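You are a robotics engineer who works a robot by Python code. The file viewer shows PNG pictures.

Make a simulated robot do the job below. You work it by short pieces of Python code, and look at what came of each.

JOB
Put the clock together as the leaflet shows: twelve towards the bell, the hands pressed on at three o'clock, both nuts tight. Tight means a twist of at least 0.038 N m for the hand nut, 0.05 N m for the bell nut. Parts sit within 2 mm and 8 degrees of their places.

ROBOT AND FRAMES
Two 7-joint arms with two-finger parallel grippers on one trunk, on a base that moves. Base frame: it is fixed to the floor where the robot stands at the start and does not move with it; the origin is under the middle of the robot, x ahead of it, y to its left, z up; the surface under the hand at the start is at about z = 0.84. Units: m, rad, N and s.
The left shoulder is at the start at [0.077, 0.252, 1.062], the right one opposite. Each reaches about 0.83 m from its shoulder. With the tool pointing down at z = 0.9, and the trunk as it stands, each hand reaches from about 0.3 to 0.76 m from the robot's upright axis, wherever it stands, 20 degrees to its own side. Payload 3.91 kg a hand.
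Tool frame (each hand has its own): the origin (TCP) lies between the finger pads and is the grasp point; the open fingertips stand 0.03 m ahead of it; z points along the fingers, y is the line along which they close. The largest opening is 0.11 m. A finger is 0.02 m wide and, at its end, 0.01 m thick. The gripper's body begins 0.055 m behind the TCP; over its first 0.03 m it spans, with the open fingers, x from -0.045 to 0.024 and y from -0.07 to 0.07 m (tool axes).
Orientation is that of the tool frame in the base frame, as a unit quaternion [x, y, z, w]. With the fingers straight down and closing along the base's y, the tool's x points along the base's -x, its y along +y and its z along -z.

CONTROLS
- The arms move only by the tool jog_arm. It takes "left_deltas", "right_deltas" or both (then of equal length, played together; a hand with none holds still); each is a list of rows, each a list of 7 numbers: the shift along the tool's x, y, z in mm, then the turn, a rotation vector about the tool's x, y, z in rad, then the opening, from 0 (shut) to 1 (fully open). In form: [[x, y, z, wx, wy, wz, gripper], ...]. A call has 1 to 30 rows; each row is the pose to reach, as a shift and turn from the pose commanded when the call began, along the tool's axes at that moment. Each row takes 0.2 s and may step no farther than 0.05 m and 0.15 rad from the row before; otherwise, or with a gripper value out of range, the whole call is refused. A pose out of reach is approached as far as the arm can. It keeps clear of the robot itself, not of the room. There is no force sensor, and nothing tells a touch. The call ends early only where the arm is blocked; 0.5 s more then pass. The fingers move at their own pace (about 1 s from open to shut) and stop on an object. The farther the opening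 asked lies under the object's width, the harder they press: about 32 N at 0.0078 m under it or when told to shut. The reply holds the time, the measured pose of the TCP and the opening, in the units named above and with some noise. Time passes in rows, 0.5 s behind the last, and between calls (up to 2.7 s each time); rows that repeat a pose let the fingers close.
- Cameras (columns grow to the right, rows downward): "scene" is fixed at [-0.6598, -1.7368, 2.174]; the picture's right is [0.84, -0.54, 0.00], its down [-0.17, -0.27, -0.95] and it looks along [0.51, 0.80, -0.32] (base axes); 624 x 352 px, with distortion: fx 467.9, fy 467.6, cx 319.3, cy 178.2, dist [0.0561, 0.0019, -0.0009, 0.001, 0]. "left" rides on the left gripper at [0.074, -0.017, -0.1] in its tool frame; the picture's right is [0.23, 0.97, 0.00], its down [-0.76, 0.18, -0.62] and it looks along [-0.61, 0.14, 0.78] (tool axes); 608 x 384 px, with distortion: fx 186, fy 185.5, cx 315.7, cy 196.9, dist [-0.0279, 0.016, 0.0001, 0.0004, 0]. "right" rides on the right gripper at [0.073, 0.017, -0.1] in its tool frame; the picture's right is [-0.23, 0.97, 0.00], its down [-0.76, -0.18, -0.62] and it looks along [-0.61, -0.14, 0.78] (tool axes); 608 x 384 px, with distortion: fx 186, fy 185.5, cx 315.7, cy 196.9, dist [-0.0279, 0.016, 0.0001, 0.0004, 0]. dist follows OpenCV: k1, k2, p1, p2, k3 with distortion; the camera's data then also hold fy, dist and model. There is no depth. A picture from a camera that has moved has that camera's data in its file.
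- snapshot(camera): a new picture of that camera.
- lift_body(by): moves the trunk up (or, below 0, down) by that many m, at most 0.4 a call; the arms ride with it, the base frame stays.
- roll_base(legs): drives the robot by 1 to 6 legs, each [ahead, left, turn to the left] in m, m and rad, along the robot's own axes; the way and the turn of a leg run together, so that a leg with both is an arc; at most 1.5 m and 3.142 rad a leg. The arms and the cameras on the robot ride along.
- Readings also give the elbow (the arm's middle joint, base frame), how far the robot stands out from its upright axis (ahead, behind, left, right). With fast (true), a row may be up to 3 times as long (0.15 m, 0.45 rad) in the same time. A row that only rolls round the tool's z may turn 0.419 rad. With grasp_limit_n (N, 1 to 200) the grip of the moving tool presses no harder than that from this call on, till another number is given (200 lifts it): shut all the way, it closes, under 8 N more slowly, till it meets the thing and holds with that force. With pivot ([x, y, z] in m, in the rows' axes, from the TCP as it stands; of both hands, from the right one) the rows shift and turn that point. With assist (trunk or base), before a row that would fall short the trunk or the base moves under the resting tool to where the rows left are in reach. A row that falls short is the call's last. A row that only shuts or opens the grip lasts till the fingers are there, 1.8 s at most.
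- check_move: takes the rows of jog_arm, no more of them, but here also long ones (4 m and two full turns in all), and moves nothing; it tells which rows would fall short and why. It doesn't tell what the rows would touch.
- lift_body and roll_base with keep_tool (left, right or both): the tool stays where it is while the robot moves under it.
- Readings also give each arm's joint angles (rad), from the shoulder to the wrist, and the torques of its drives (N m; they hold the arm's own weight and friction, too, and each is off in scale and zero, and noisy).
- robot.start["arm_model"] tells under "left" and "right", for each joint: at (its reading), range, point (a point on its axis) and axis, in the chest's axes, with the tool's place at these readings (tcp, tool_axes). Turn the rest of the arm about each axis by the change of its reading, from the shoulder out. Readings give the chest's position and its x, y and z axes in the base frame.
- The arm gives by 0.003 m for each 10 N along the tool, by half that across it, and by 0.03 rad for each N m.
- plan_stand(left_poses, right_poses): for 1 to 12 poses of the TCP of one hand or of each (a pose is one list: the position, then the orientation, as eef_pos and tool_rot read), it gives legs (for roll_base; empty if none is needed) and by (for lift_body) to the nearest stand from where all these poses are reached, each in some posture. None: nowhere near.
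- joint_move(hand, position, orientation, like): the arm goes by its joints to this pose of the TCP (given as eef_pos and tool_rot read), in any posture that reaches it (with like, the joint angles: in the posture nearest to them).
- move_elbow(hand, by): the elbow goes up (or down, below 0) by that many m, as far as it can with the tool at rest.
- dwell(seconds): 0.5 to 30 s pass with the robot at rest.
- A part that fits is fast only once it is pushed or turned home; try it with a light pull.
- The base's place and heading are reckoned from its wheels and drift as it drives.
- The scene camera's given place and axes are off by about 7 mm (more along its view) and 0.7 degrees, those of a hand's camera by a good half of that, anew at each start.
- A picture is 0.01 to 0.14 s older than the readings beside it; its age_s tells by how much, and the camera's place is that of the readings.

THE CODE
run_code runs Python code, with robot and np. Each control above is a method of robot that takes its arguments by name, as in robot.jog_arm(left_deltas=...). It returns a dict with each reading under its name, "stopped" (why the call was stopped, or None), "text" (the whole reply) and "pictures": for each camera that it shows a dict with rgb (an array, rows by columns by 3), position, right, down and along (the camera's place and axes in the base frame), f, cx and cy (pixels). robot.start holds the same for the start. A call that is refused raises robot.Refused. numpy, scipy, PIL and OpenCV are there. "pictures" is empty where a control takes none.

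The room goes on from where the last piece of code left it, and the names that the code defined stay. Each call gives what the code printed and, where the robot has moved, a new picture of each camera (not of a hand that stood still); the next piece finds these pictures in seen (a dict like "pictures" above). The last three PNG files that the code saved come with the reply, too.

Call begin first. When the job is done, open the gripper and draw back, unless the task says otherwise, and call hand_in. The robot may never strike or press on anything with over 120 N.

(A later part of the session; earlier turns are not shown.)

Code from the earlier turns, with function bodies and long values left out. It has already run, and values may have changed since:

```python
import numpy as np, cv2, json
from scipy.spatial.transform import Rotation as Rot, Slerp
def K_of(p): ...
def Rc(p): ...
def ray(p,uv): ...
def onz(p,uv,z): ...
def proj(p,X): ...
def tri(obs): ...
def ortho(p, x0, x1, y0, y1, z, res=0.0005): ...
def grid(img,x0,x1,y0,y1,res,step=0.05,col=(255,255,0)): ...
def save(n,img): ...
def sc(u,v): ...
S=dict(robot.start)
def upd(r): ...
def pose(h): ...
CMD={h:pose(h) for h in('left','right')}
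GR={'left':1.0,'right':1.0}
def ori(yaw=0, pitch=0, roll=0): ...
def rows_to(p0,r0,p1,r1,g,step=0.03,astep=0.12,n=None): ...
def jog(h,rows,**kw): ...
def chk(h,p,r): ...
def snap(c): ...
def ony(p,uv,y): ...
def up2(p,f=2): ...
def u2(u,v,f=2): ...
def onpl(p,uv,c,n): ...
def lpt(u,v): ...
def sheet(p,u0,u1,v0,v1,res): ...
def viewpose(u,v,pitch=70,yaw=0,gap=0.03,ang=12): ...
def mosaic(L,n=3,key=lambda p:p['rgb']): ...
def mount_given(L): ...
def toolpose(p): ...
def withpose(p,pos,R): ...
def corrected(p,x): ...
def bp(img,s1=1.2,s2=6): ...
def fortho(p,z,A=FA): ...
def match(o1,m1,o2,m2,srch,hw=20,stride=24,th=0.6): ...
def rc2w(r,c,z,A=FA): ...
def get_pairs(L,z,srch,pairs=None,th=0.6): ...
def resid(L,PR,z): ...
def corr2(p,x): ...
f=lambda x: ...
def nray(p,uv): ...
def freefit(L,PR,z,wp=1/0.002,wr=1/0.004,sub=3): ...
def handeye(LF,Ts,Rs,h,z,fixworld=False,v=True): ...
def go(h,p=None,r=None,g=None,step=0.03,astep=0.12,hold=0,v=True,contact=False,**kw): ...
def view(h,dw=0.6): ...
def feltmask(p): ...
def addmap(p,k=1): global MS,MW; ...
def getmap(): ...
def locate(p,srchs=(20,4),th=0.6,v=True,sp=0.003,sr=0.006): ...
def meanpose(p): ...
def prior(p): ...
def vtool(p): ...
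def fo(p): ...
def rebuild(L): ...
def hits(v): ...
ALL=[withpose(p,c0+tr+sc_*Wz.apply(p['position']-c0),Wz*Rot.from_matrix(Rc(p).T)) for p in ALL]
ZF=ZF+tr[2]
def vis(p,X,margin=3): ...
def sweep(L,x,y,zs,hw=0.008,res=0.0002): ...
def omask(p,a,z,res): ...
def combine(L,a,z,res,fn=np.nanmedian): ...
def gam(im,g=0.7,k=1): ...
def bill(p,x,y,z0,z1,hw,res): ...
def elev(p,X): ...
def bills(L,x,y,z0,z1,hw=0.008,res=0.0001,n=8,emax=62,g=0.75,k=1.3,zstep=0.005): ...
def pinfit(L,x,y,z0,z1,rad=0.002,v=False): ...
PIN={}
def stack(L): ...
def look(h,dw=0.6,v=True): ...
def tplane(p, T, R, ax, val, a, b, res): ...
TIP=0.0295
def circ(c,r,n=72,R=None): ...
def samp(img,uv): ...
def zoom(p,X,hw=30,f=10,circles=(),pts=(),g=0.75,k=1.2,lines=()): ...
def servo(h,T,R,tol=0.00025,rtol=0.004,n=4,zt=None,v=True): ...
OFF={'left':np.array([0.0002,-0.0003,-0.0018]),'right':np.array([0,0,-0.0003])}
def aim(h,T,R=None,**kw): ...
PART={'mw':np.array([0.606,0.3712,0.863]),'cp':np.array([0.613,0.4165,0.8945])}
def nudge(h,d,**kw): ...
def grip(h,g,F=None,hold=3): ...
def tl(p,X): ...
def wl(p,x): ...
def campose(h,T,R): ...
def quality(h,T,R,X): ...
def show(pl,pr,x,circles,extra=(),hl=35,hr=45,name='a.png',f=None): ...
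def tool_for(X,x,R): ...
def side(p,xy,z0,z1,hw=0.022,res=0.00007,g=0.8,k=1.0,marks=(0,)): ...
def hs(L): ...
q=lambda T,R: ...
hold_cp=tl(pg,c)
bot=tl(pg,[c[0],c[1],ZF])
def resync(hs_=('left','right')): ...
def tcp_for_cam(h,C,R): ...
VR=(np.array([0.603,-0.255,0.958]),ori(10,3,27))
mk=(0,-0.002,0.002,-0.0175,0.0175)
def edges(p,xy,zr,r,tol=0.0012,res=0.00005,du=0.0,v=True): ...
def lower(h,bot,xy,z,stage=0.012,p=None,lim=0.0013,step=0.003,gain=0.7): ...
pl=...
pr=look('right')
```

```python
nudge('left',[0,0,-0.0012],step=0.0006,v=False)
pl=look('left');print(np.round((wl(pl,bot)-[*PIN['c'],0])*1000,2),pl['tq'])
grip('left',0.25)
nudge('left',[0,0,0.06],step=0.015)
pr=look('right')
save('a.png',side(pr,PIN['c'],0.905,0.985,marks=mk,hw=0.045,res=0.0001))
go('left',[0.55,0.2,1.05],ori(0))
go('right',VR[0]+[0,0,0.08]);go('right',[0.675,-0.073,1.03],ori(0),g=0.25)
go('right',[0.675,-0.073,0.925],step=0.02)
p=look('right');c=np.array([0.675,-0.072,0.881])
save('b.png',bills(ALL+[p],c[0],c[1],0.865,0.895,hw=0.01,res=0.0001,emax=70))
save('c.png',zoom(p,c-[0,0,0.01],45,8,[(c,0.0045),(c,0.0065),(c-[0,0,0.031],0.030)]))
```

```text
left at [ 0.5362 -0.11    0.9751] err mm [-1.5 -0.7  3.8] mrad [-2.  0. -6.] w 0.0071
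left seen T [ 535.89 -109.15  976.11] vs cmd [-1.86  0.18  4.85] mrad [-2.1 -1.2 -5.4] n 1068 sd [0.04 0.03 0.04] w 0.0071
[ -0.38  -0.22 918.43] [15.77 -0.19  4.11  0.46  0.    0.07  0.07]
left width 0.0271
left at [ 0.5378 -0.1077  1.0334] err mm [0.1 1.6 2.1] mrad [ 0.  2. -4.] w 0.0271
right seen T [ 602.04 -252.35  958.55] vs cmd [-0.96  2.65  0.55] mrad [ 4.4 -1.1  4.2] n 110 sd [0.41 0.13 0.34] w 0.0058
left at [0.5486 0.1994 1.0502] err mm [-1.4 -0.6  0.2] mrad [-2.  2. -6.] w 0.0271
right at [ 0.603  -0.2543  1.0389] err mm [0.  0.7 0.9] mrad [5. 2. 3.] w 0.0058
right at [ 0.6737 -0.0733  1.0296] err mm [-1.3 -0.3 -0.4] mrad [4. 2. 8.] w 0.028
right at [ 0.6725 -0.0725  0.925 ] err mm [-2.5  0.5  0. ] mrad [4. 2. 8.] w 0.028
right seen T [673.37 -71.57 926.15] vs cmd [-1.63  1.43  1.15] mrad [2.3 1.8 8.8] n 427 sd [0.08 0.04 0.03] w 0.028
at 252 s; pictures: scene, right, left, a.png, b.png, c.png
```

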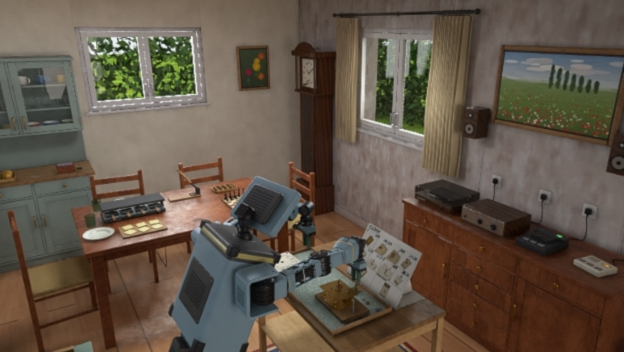

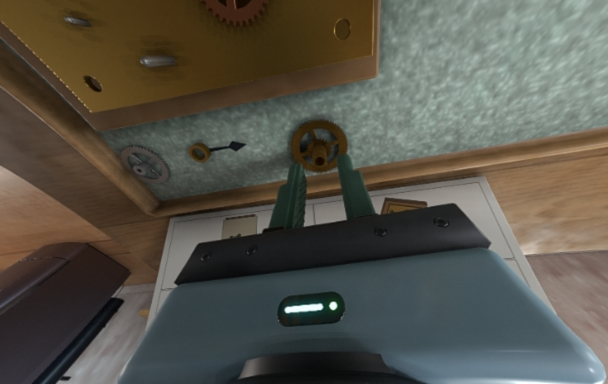

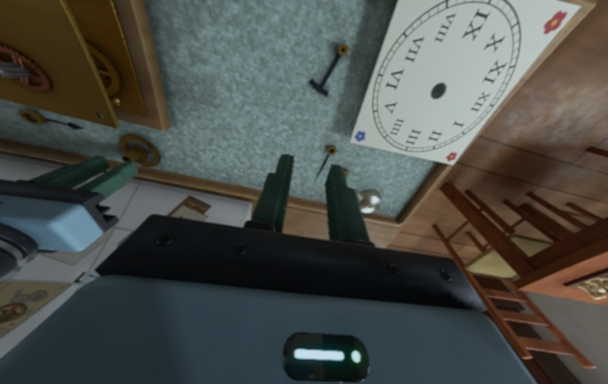

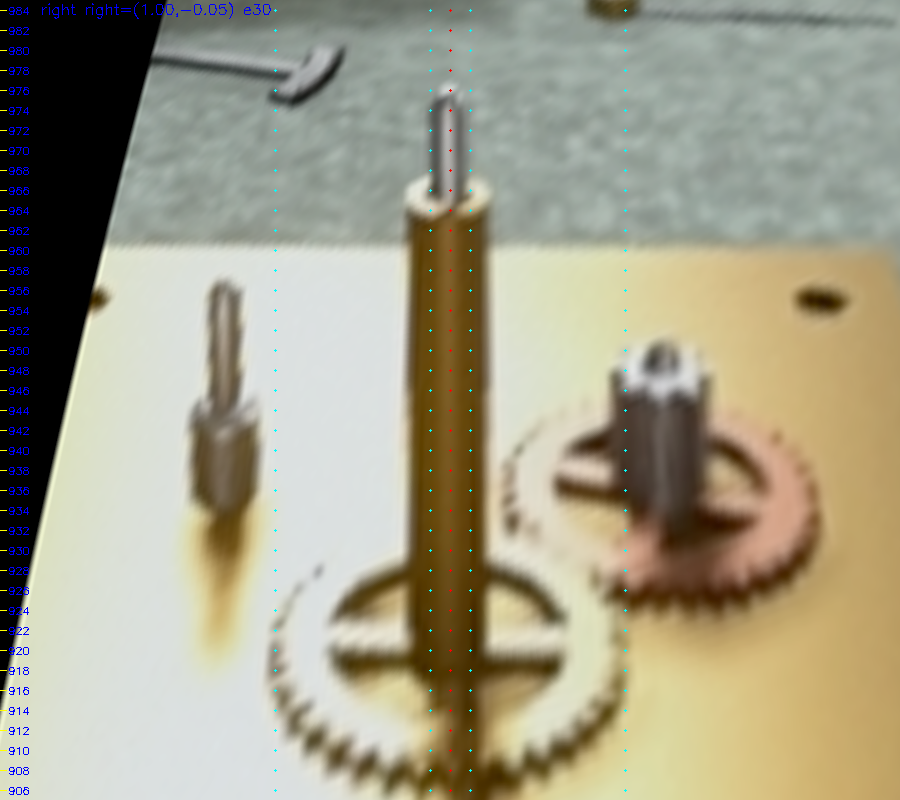

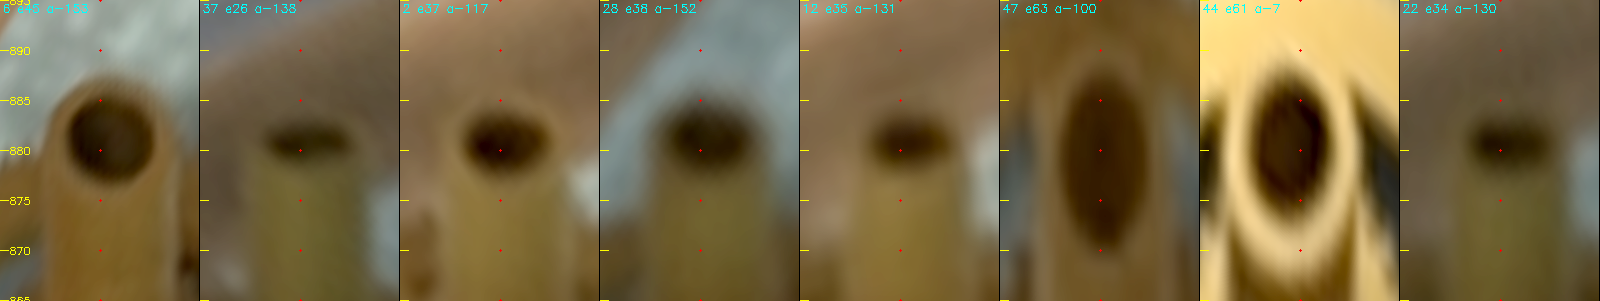

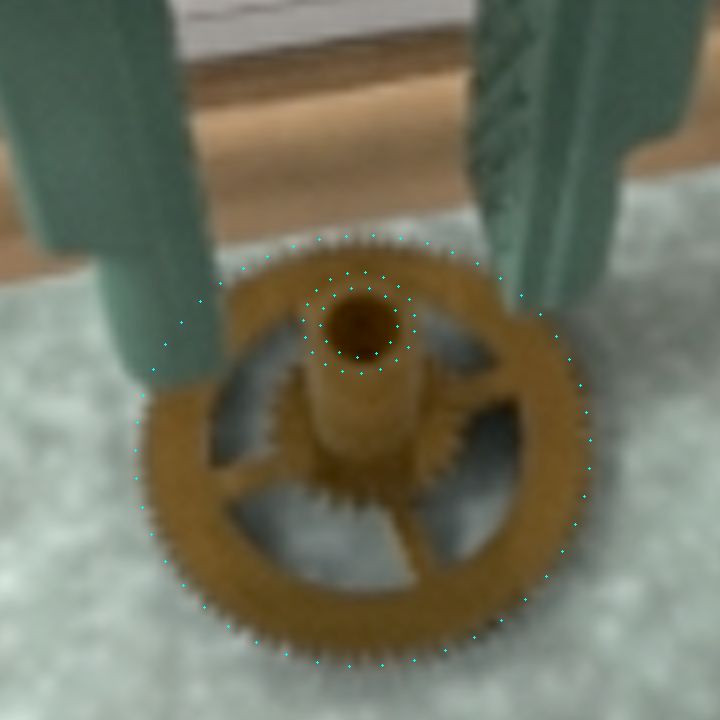

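```python
def pick(h,c,ztip,R,p,F=20,lift=0.04,tol=0.0004,n=3):
    Tg=np.array([c[0],c[1],ztip+TIP])
    nudge(h,Tg-p['T'],step=0.01,v=False)
    p=servo(h,Tg,R,tol=tol,rtol=0.012,n=n)
    grip(h,0,F)
    pg=look(h)
    top=tl(pg,c);bot=tl(pg,[c[0],c[1],ZF]);print('top',top*1000,'bot',bot*1000)
    nudge(h,[0,0,lift],step=0.01,v=False)
    ph=look(h)
    return pg,ph,top,bot
c=PART['hw']=np.array([0.674,-0.0722,0.8806])
go('right',r=Rot.from_rotvec([-0.002,-0.002,-0.008])*CMD['right'][1],v=False)
CMD['right']=(CMD['right'][0],ori(0))
pg,ph,top,bot=pick('right',c,0.8625,ori(0),p)
save('a.png',np.hstack([zoom(q,wl(q,(top+bot)/2),40,8,[(wl(q,top),0.0043),(wl(q,bot-[0,0,0.002]),0.0297)]) for q in(pg,ph)]))
```

```text
NOTE ['right hand out of reach, approached as far as the arm can: row 4 (row 4: the arm is stretched; short by 0.008 m and 0.0 rad)']
SHORT; command reset to reading
right at [ 0.6727 -0.0735  0.8996] err mm [-2.9  0.1  8.8] mrad [ 4. -2.  0.] w 0.028
right seen T [672.78 -73.62 899.23] vs cmd [ 0.08 -0.12 -0.37] mrad [-1.4  3.5  0. ] n 327 sd [0.08 0.04 0.03] w 0.028
   off [-1.22 -1.42  7.23] [2.6 1.5 0. ]
right seen T [672.08 -73.07 892.34] vs cmd [-1.84 -0.99 -0.03] mrad [-0.5  3.2 -0.6] n 302 sd [0.07 0.04 0.03] w 0.028
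   off [-1.92 -0.87  0.34] [ 3.5  1.2 -0.6]
NOTE ['right hand out of reach, approached as far as the arm can: row 1 (row 1: the arm is stretched; short by 0.004 m and 0.0 rad)']
right at [ 0.6726 -0.0736  0.8921] err mm [-3.2 -2.4  0.1] mrad [-6. -4. -2.] w 0.028
right seen T [672.02 -73.34 892.  ] vs cmd [-3.81 -2.13 -0.03] mrad [-4.5 -3.  -1.1] n 296 sd [0.08 0.04 0.03] w 0.028
   off [-1.98 -1.14 -0.  ] [-0.5 -5.  -1. ]
right width 0.0126
right seen T [672.03 -73.33 891.99] vs cmd [-3.81 -2.11 -0.04] mrad [-4.5 -2.7 -1.2] n 302 sd [0.08 0.04 0.03] w 0.0126
top [-1.9141  1.1334 11.3974] bot [-1.7544  1.151  45.1483]
right at [ 0.6721 -0.0739  0.9319] err mm [-3.7 -2.7 -0.1] mrad [-4. -4. -2.] w 0.0126
right seen T [671.45 -73.16 932.11] vs cmd [-4.38 -1.95  0.08] mrad [-4.6 -3.4 -1.3] n 428 sd [0.09 0.04 0.03] w 0.0126
at 261 s; pictures: scene, right, a.png
```

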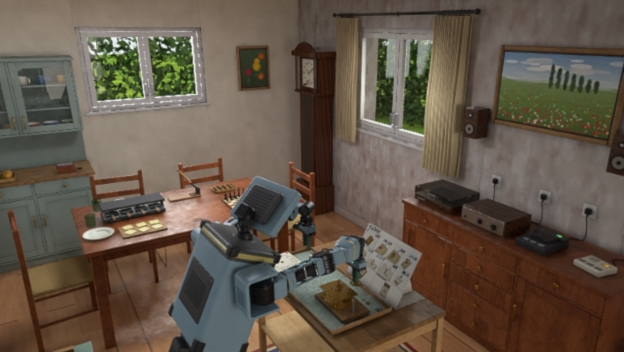

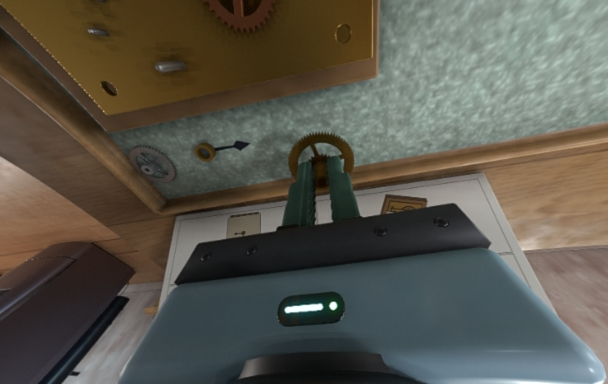

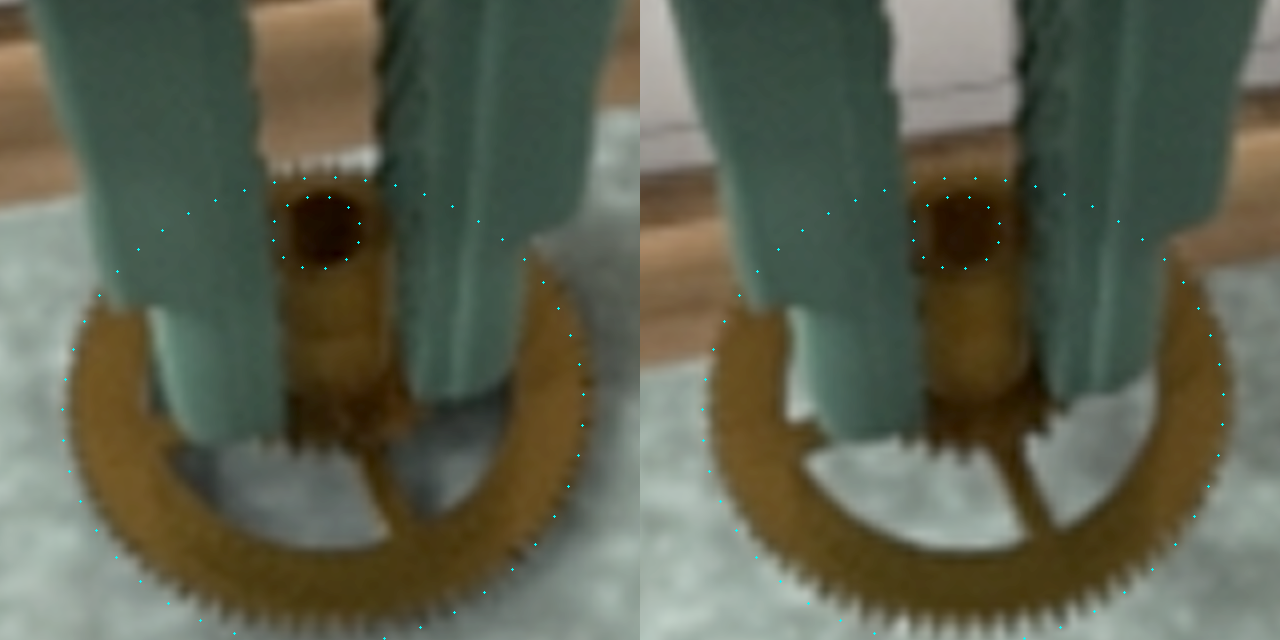

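```python
def go(h,p=None,r=None,g=None,step=0.03,astep=0.12,hold=0,v=True,contact=False,**kw):
    p0,r0=CMD[h]
    p=p0.copy() if p is None else np.array(p,float); r=r0 if r is None else r; g=GR[h] if g is None else g
    rows=rows_to(p0,r0,p,r,g,step,astep)
    if len(rows)+hold>30:
        sl=Slerp([0,1],Rot.concatenate([r0,r]))
        res=go(h,(p0+p)/2,sl(0.5),g,step,astep,0,False,contact,**kw)
        if res['stopped'] or res.get('short'): return res
        return go(h,p,r,g,step,astep,hold,v,contact,**kw)
    rows+= [rows[-1]]*hold
    res=jog(h,rows,**kw)
    pm,rm=pose(h)
    e=np.linalg.norm(pm-p); ea=(rm*r.inv()).magnitude()
    odd=[l for l in res['text'].split('\n') if not l.startswith(('time_s','left_','right_','left joints','right joints','trunk travel','robot x','stands out','chest '))]
    if odd: print('NOTE',odd)
    res['short']=bool('out of reach' in res['text'] or ((e>0.008 or ea>0.05) and not contact))
    if res['stopped'] or res['short']:
        CMD[h]=(pm,rm);OFF[h]=np.zeros(3)
        raise RuntimeError('short or stopped at %s, wanted %s'%(pm,p))
    CMD[h]=(p,r)
    if v or e>0.005: print(h,'at',pm,'err mm',np.round((pm-p)*1000,1),'mrad',np.round((rm*r.inv()).as_rotvec()*1000),'w',S[h+'_gripper_width'])
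    return res
def sync(p): CMD[p['h']]=(p['T'].copy(),p['R']);OFF[p['h']]=np.zeros(3)
sync(ph);OFF['left']=np.array([-0.001,0,0.002])
top[1]=bot[1]=0.0003
go('right',[0.66,-0.073,1.04],ori(0))
Tg=tool_for([*PIN['c'],0.978],bot,ori(0))
go('right',Tg+[0,0,0.012],ori(0),step=0.025)
VL=(np.array([0.603,0.037,0.958]),ori(-10,3,-27))
print(quality('left',*VL,np.array([*PIN['c'],0.975])),chk('left',*VL))
go('left',VL[0]+[0,0.05,0.04],VL[1]);go('left',*VL,step=0.02)
pr=look('right')
nudge('right',Tg-pr['T'],step=0.005)
pr=servo('right',Tg,ori(0),tol=0.0003,rtol=0.007)
pl=look('left')
mk=(0,-0.002,0.002,-0.0065,0.0065,-0.03,0.03)
save('a.png',hs([side(pl,PIN['c'],0.945,1.005,marks=mk,hw=0.034,res=0.0001,k=1.4),side(pr,PIN['c'],0.92,1.035,marks=mk,k=1.4,hw=0.034,res=0.0001)]))
```

```text
right at [ 0.6592 -0.0733  1.0388] err mm [-0.8 -0.3 -1.2] mrad [ 4. -2. -2.] w 0.0126
right at [ 0.5353 -0.108   1.0346] err mm [ 1.2  1.3 -0.5] mrad [ 4. -2. -4.] w 0.0126
uv [97. 52.] px/mm across 2.50 up 2.28 elev 21 az -89 every row is in reach
left at [0.603  0.0857 0.9978] err mm [ 0.  -1.3 -0.2] mrad [-0.  4.  1.] w 0.0271
left at [0.6023 0.0354 0.9594] err mm [-0.7 -1.6  1.4] mrad [2. 3. 3.] w 0.0271
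right seen T [ 534.98 -107.7  1034.8 ] vs cmd [ 0.9   1.55 -0.35] mrad [ 2.1 -1.9 -2.6] n 1052 sd [0.06 0.05 0.02] w 0.0126
right at [ 0.5353 -0.1103  1.0251] err mm [2.1 0.5 1.6] mrad [ 4.  0. -4.] w 0.0126
right seen T [ 534.23 -109.47 1024.08] vs cmd [1.05 1.34 0.58] mrad [ 2.3 -1.7 -2.8] n 1017 sd [0.06 0.04 0.02] w 0.0126
   off [ 0.15 -0.21  0.94] [ 2.3 -1.7 -2.8]
right seen T [ 533.28 -108.86 1023.5 ] vs cmd [0.24 1.73 0.94] mrad [ 2.1 -1.7 -2.6] n 1037 sd [0.06 0.04 0.02] w 0.0126
   off [-0.8   0.39  0.35] [ 2.1 -1.7 -2.6]
right seen T [ 534.15 -109.42 1023.22] vs cmd [0.31 1.56 1.01] mrad [ 2.1 -1.7 -2.7] n 1016 sd [0.06 0.04 0.02] w 0.0126
   off [ 0.07 -0.17  0.07] [ 2.1 -1.7 -2.7]
left seen T [602.46  36.87 959.62] vs cmd [-0.54 -0.13  1.62] mrad [-1.3  0.4 -0.5] n 693 sd [0.06 0.05 0.03] w 0.0271
at 272 s; pictures: scene, right, left, a.png
```

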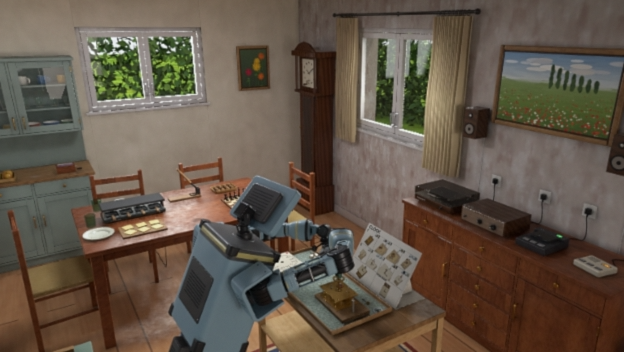

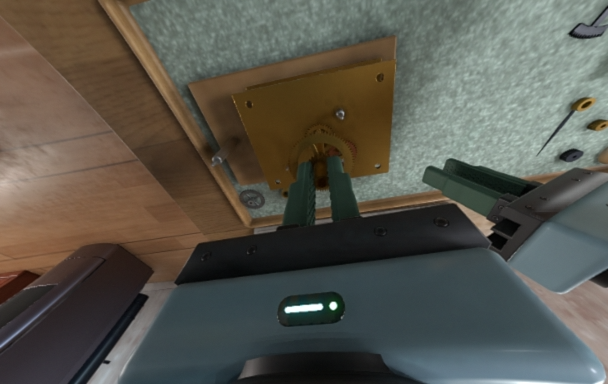

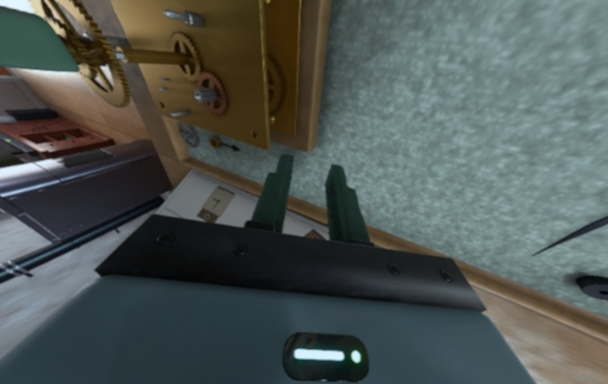

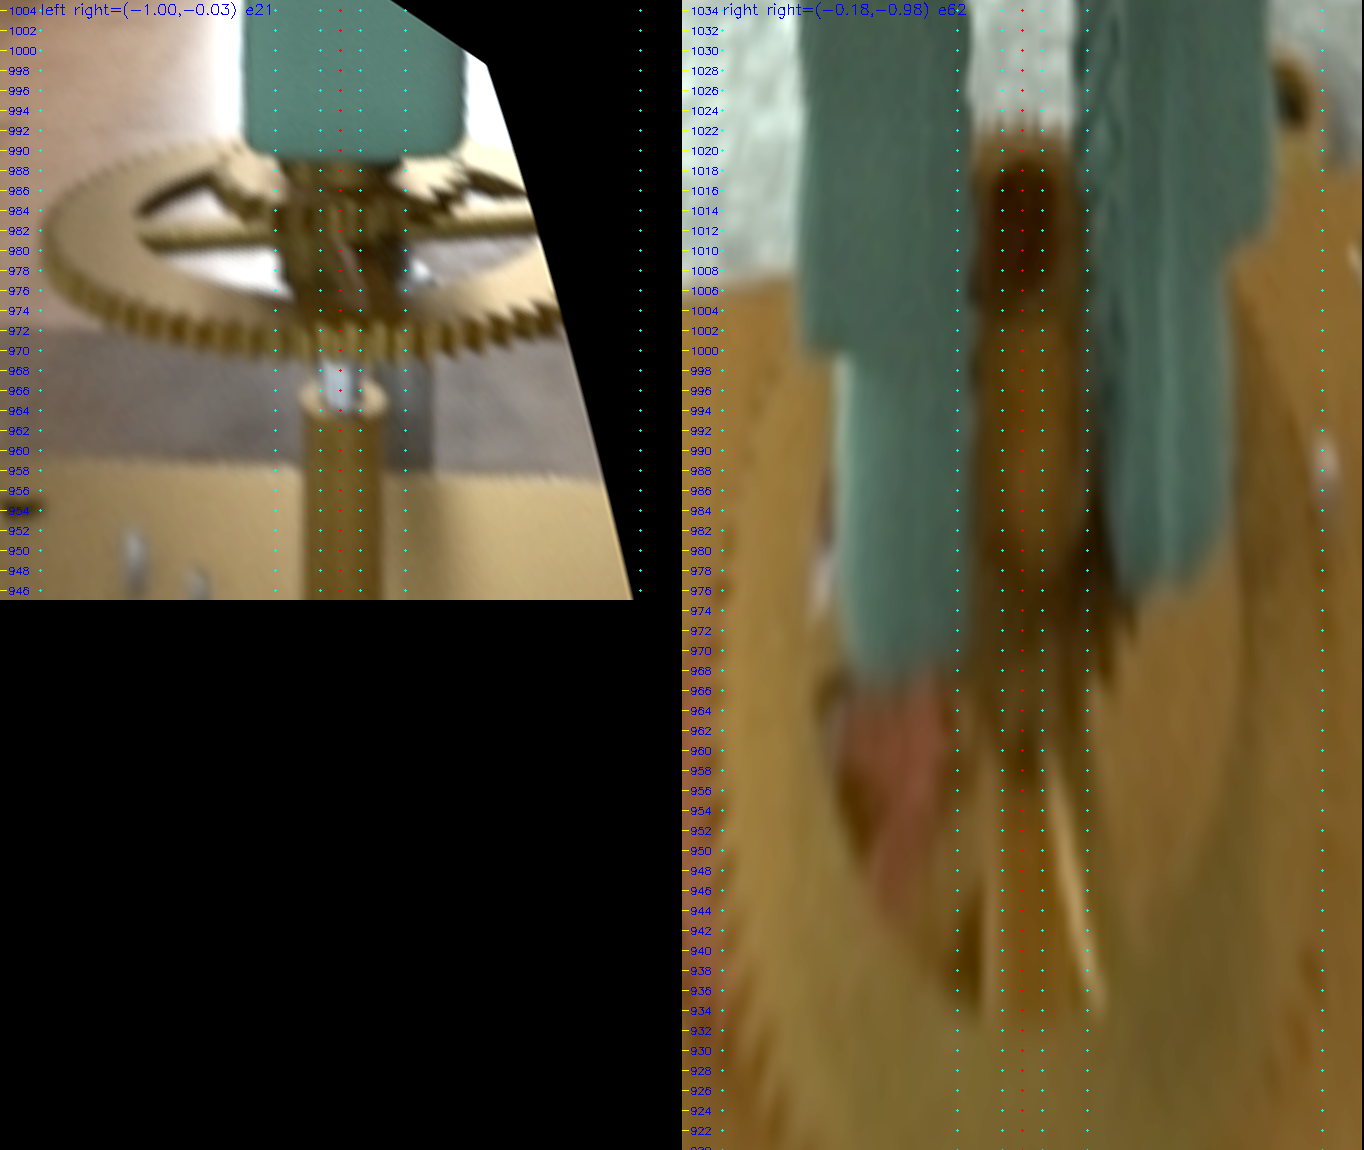

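```python
VL=(np.array([0.598,0.032,0.958]),ori(-16,0,-31));print(quality('left',*VL,np.array([*PIN['c'],0.975])))
go('left',*VL,step=0.02)
nudge('right',[0,0,-0.0105],step=0.002)
pr=look('right');pl=look('left');print((wl(pr,bot)-[*PIN['c'],0])*1000)
save('a.png',hs([side(pl,PIN['c'],0.935,0.995,marks=mk,hw=0.034,res=0.00008,k=1.4),zoom(pr,wl(pr,bot),40,8,[(wl(pr,top),0.0043),(wl(pr,bot-[0,0,0.002]),0.0297)],k=1.6)]))
for zr in[(0.945,0.95),(0.94,0.945)]: edges(pl,PIN['c'],zr,0.004)
for zr in[(0.9705,0.972),(0.969,0.9705)]: edges(pl,PIN['c'],zr,0.0297,0.0015)
```

```text
uv [137.  87.] px/mm across 1.71 up 1.66 elev 21 az -90
left at [0.5969 0.0312 0.9593] err mm [-1.1 -0.8  1.3] mrad [-0.  4. -1.] w 0.0271
right at [ 0.5345 -0.1097  1.0104] err mm [ 0.7  1.3 -1.3] mrad [ 4. -2. -4.] w 0.0126
right seen T [ 534.55 -109.56 1012.07] vs cmd [0.71 1.42 0.36] mrad [ 2.1 -1.6 -2.6] n 988 sd [0.05 0.04 0.02] w 0.0126
left seen T [597.24  31.34 959.51] vs cmd [-0.76 -0.66  1.51] mrad [-1.   1.8 -0.2] n 617 sd [0.07 0.07 0.03] w 0.0271
[  0.5385  -0.2208 966.9243]
z 945-950 centre 0.27 width 7.80 u [-1.      0.0049]
z 940-945 centre 0.26 width 7.81 u [-1.      0.0049]
z 970-972 centre 0.26 width 58.78 u [-1.      0.0049]
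z 969-970 centre 0.08 width 57.81 u [-1.      0.0049]
at 275 s; pictures: scene, right, left, a.png
```

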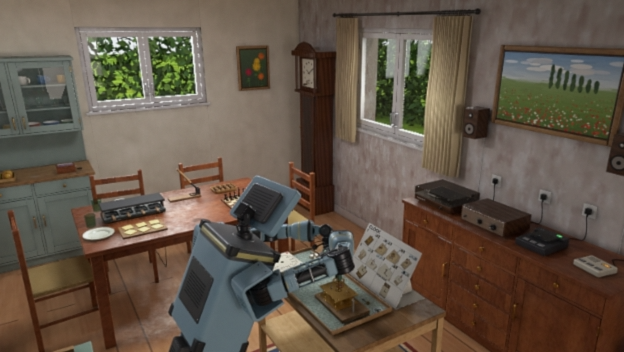

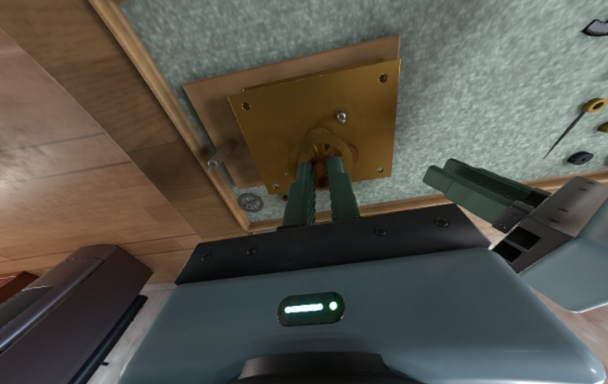

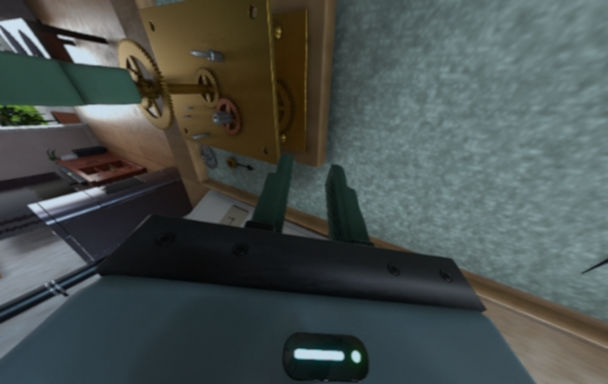

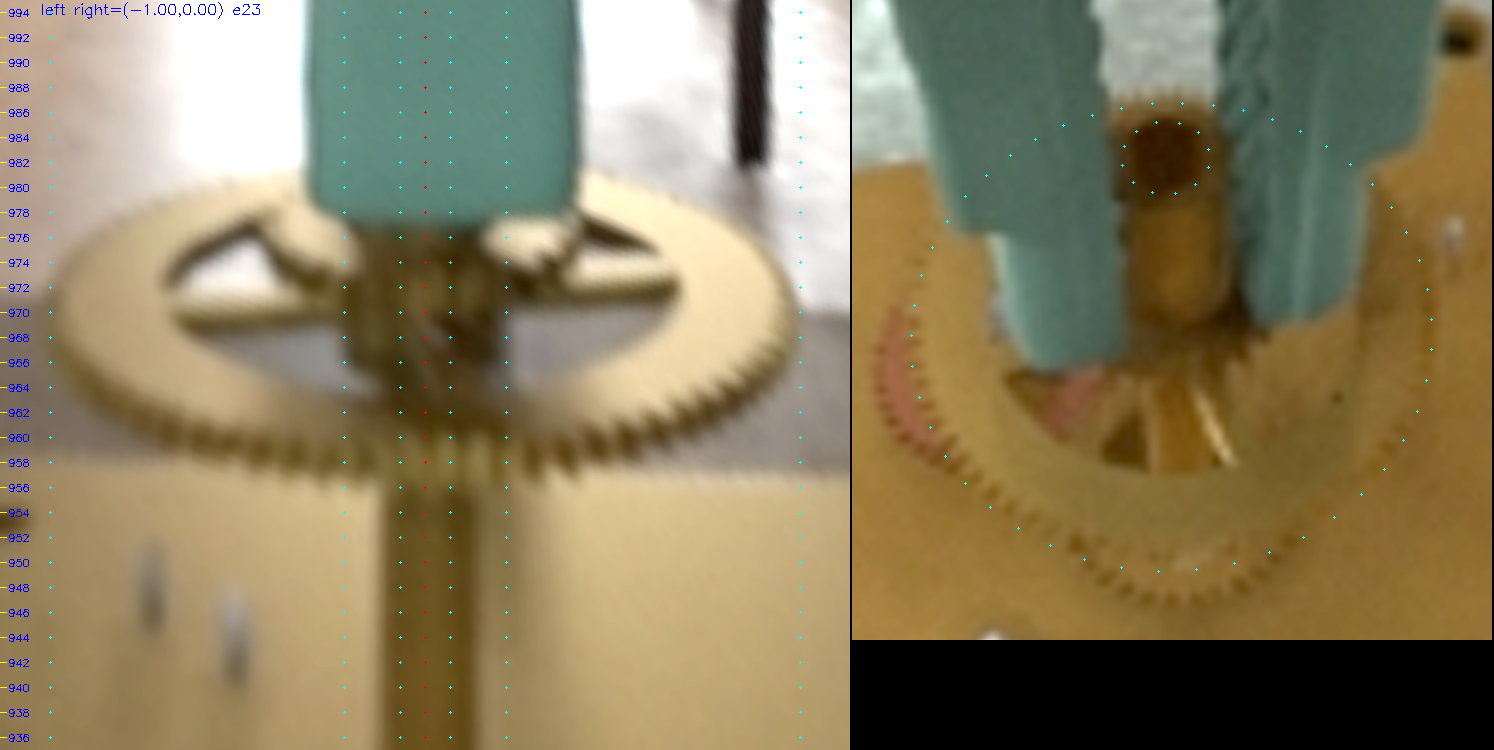

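```python
bot[1]=top[1]=0.0005
nudge('right',[-0.0006,0,0],v=False)
pr=look('right');print((wl(pr,bot)-[*PIN['c'],0])*1000)
nudge('right',[0,0,-0.006],step=0.001,v=False)
pr=look('right');pl=look('left');print((wl(pr,bot)-[*PIN['c'],0])*1000,pr['tq'])
save('a.png',hs([side(pl,PIN['c'],0.935,0.995,marks=mk,hw=0.034,res=0.00008,k=1.4),zoom(pr,wl(pr,bot),40,8,[(wl(pr,top),0.0043),(wl(pr,bot-[0,0,0.002]),0.0297)],k=1.6)]))
```

```text
right seen T [ 534.56 -109.54 1012.11] vs cmd [1.32 1.44 0.4 ] mrad [ 2.1 -1.6 -2.6] n 987 sd [0.05 0.04 0.02] w 0.0126
[  0.5506  -0.0015 966.9646]
right seen T [ 533.77 -109.36 1006.84] vs cmd [0.53 1.62 1.13] mrad [ 2.1 -1.6 -2.7] n 977 sd [0.05 0.04 0.02] w 0.0126
left seen T [597.26  31.34 959.5 ] vs cmd [-0.74 -0.66  1.5 ] mrad [-0.9  2.  -0.2] n 616 sd [0.07 0.07 0.03] w 0.0271
[ -0.242    0.1866 961.6979] [20.57 -0.42  8.2  -2.07 -0.01  0.02 -0.07]
at 279 s; pictures: scene, right, a.png
```

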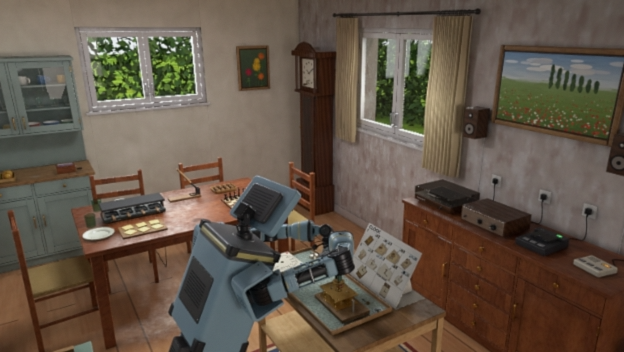

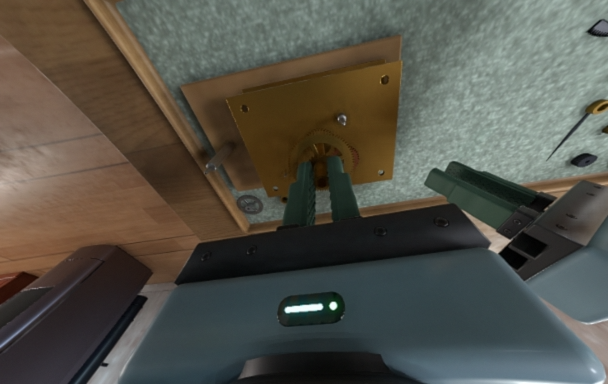

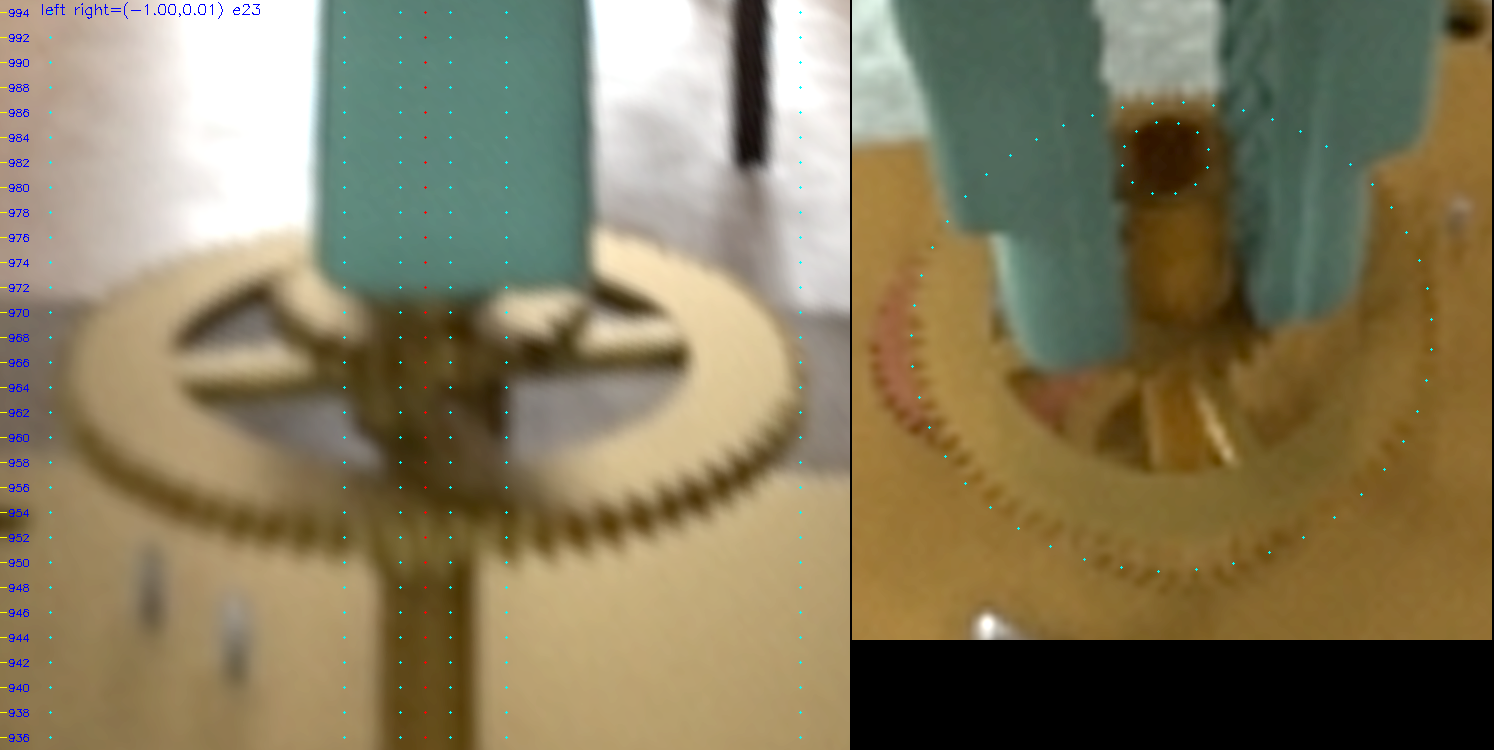

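```python
pr=lower('right',bot,PIN['c'],0.936,p=pr,stage=0.013,gain=0.4)
pr=lower('right',bot,PIN['c'],0.9215,p=pr,stage=0.004,step=0.001,gain=0.3)
pl=look('left')
save('a.png',hs([side(pl,PIN['c'],0.905,0.98,marks=mk,hw=0.045,res=0.0001,k=1.4),zoom(pr,wl(pr,bot),40,8,[(wl(pr,top),0.0043),(wl(pr,bot-[0,0,0.002]),0.0297)],k=1.6)]))
```

```text
bottom [ -0.2    0.38 948.91] lag 0.21 tq [20.37  0.29  8.51 -2.1   0.    0.01] w 0.0126
bottom [  0.12   0.07 935.35] lag -0.65 tq [20.66 -0.37  8.82 -2.09 -0.07  0.03] w 0.0126
bottom [ -0.29  -0.66 931.55] lag 0.21 tq [20.27  0.14  8.54 -1.62  0.    0.04] w 0.0126
bottom [  0.36   0.23 927.72] lag 0.17 tq [19.83 -0.07  8.4  -1.45  0.02 -0.02] w 0.0126
bottom [ -0.25  -0.   923.13] lag -0.59 tq [20.99 -0.02  8.32 -1.58 -0.08 -0.02] w 0.0126
bottom [ -0.27   0.05 921.98] lag 0.48 tq [20.21 -0.08  8.62 -1.97 -0.05  0.04] w 0.0126
bottom [ -0.    0.4 921.7] lag 0.20 tq [19.64 -0.34  8.45 -2.04 -0.06 -0.01] w 0.0126
left seen T [597.19  31.38 959.57] vs cmd [-0.81 -0.62  1.57] mrad [-1.   1.8 -0.1] n 617 sd [0.07 0.07 0.03] w 0.0271
at 292 s; pictures: scene, right, a.png
```

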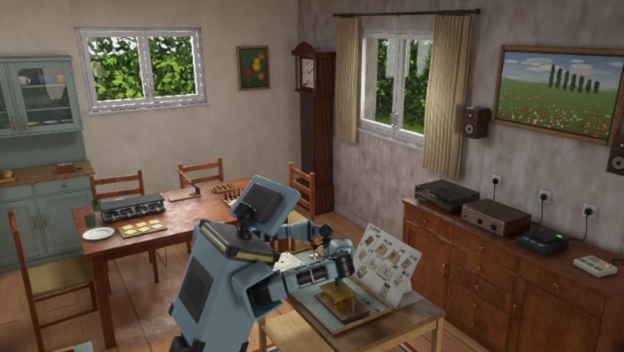

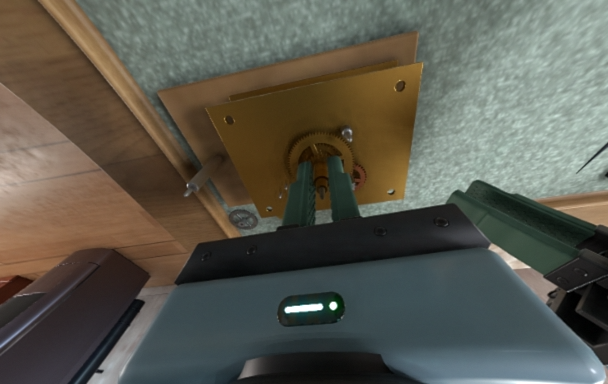

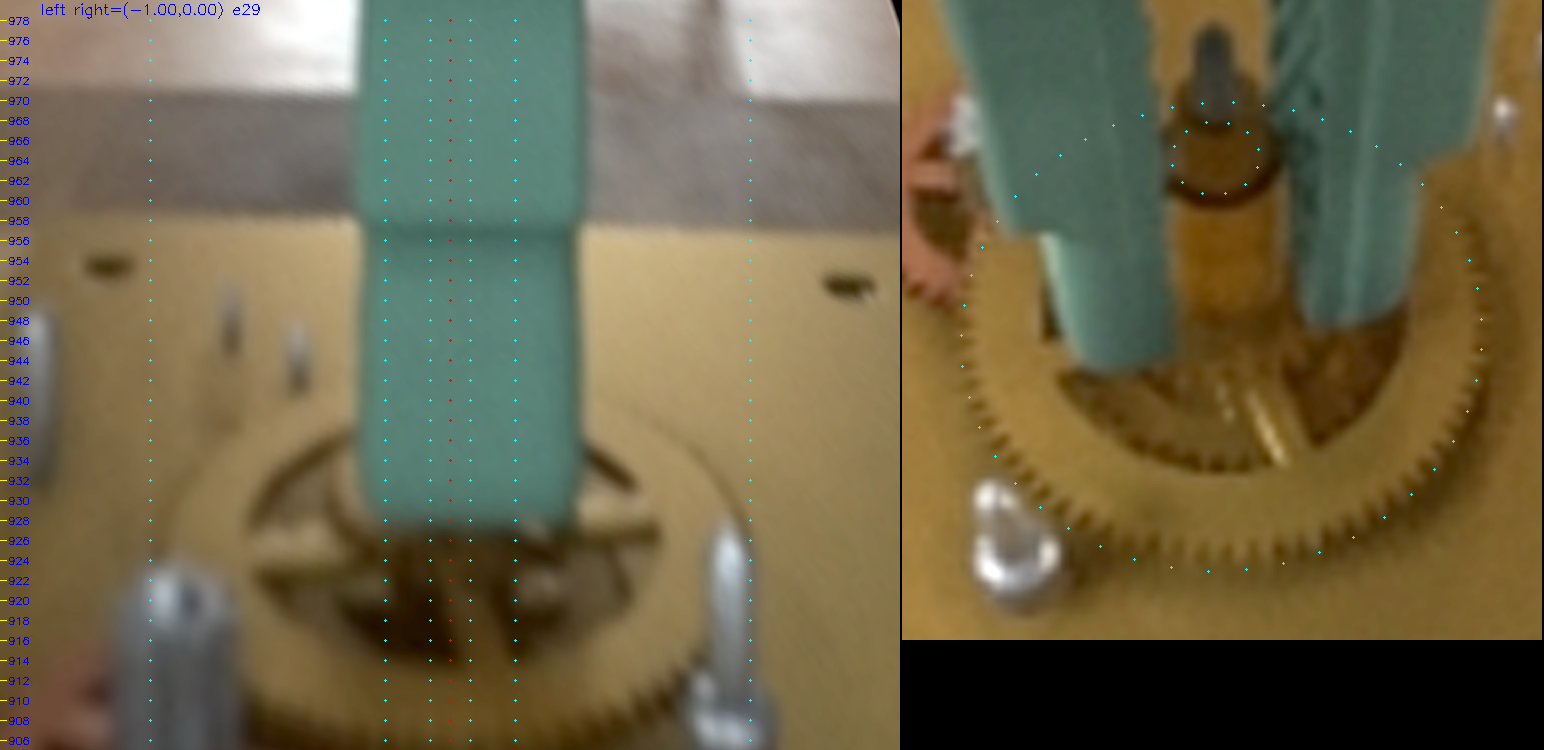

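```python
for k in range(2):
    nudge('right',[0,0,-0.001],step=0.0005,v=False)
    pr=look('right');print((wl(pr,bot)-[*PIN['c'],0])*1000,pr['tq'])
im1=zoom(pr,wl(pr,bot),40,8,[(wl(pr,top),0.0043),(wl(pr,bot-[0,0,0.002]),0.0297)],k=1.6)
grip('right',0.25)
nudge('right',[0,0,0.07],step=0.015)
pl=look('left')
save('a.png',hs([side(pl,PIN['c'],0.905,0.98,marks=mk,hw=0.045,res=0.0001,k=1.4),im1]))
```

```text
right seen T [ 533.94 -109.11  966.82] vs cmd [0.43 2.01 2.13] mrad [ 1.4 -3.1 -2.8] n 781 sd [0.04 0.04 0.02] w 0.0126
[  0.0018   0.4035 921.6826] [17.96 -0.05  7.18 -1.54  0.03 -0.14 -0.02]
right seen T [ 533.94 -109.29  966.84] vs cmd [0.43 1.83 3.15] mrad [ 4.8 -3.1 -2.3] n 787 sd [0.04 0.04 0.02] w 0.0126
[  0.0039   0.3772 921.7015] [17.47  0.71  5.93 -1.74 -0.26  0.19 -0.11]
right width 0.0276
right at [ 0.5354 -0.1108  1.0328] err mm [ 1.9  0.3 -0.9] mrad [ 0.  2. -2.] w 0.0276
left seen T [597.21  31.33 959.58] vs cmd [-0.79 -0.67  1.58] mrad [-1.   2.  -0.2] n 615 sd [0.07 0.07 0.03] w 0.0271
at 297 s; pictures: scene, right, a.png
```

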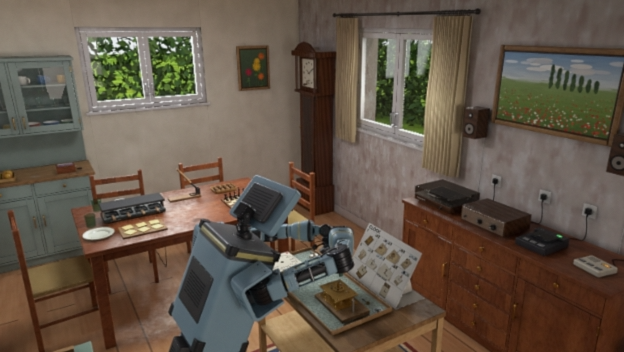

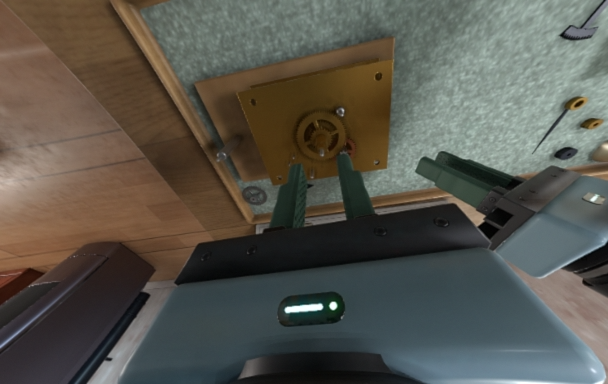

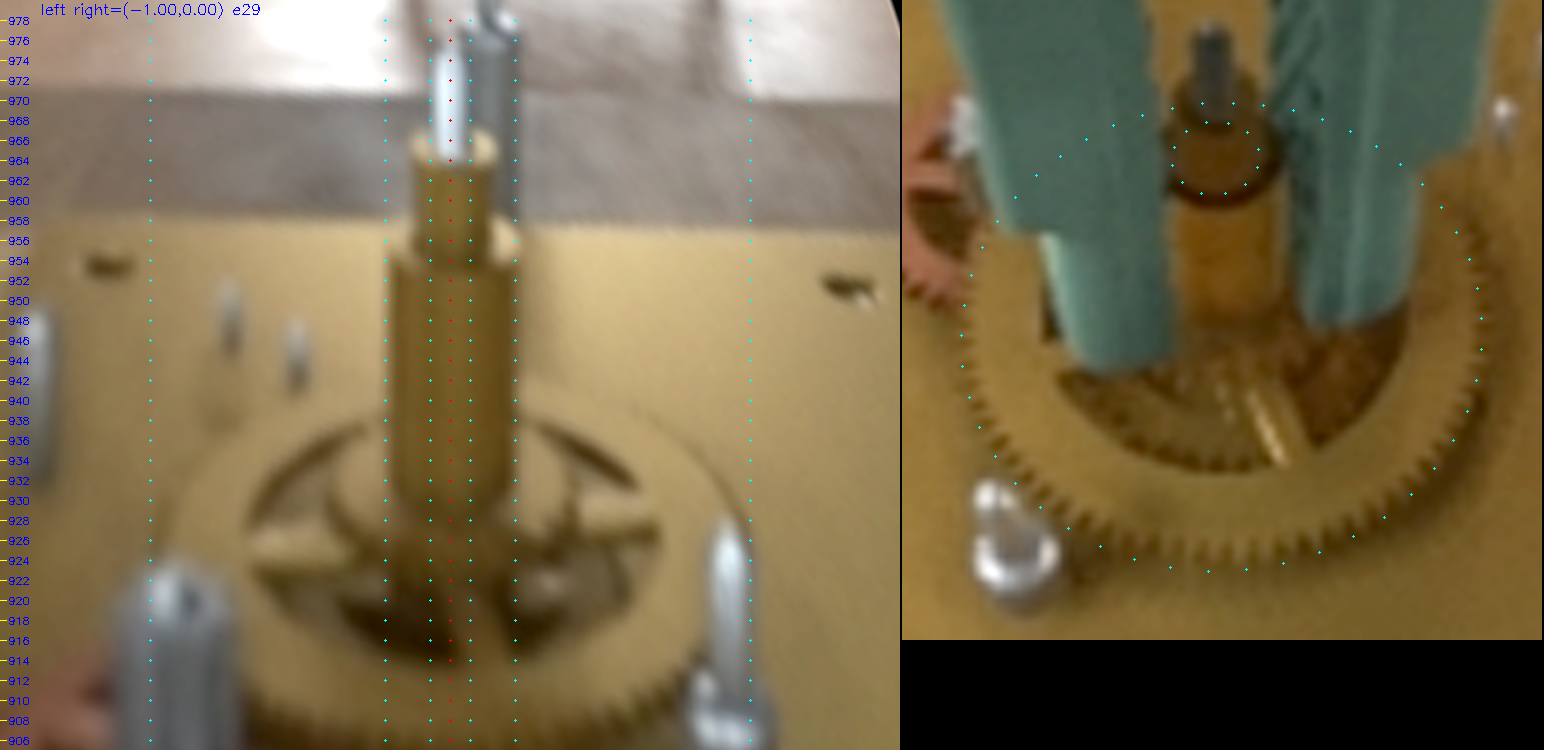

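```python
OFF['right']=np.array([0.0005,0.0015,0.0005])
c=np.array([0.652,-0.270,0.859])
aim('right',[c[0],c[1],1.03],ori(0),g=0.17)
aim('right',[c[0],c[1],0.905],step=0.025)
p=look('right')
save('b.png',bills(ALL+[p],c[0],c[1],0.845,0.87,hw=0.01,res=0.0001,emax=72))
save('a.png',zoom(p,c,45,9,[(c,0.0022),(c,0.006),(c-[0,0,0.009],0.025)],lines=[([0.62,-0.293,ZF],[0.69,-0.296,ZF])]))
```

```text
right at [ 0.6527 -0.2711  1.0292] err mm [ 1.2  0.4 -0.3] mrad [0. 2. 0.] w 0.0184
right at [ 0.6527 -0.2719  0.9025] err mm [ 1.2 -0.4 -2. ] mrad [-2.  2. -2.] w 0.0184
right seen T [ 652.3  -270.88  903.13] vs cmd [ 0.8   0.62 -1.37] mrad [-3.1 -0.1 -1.8] n 87 sd [0.26 0.16 0.18] w 0.0184
at 301 s; pictures: scene, right, b.png, a.png
```

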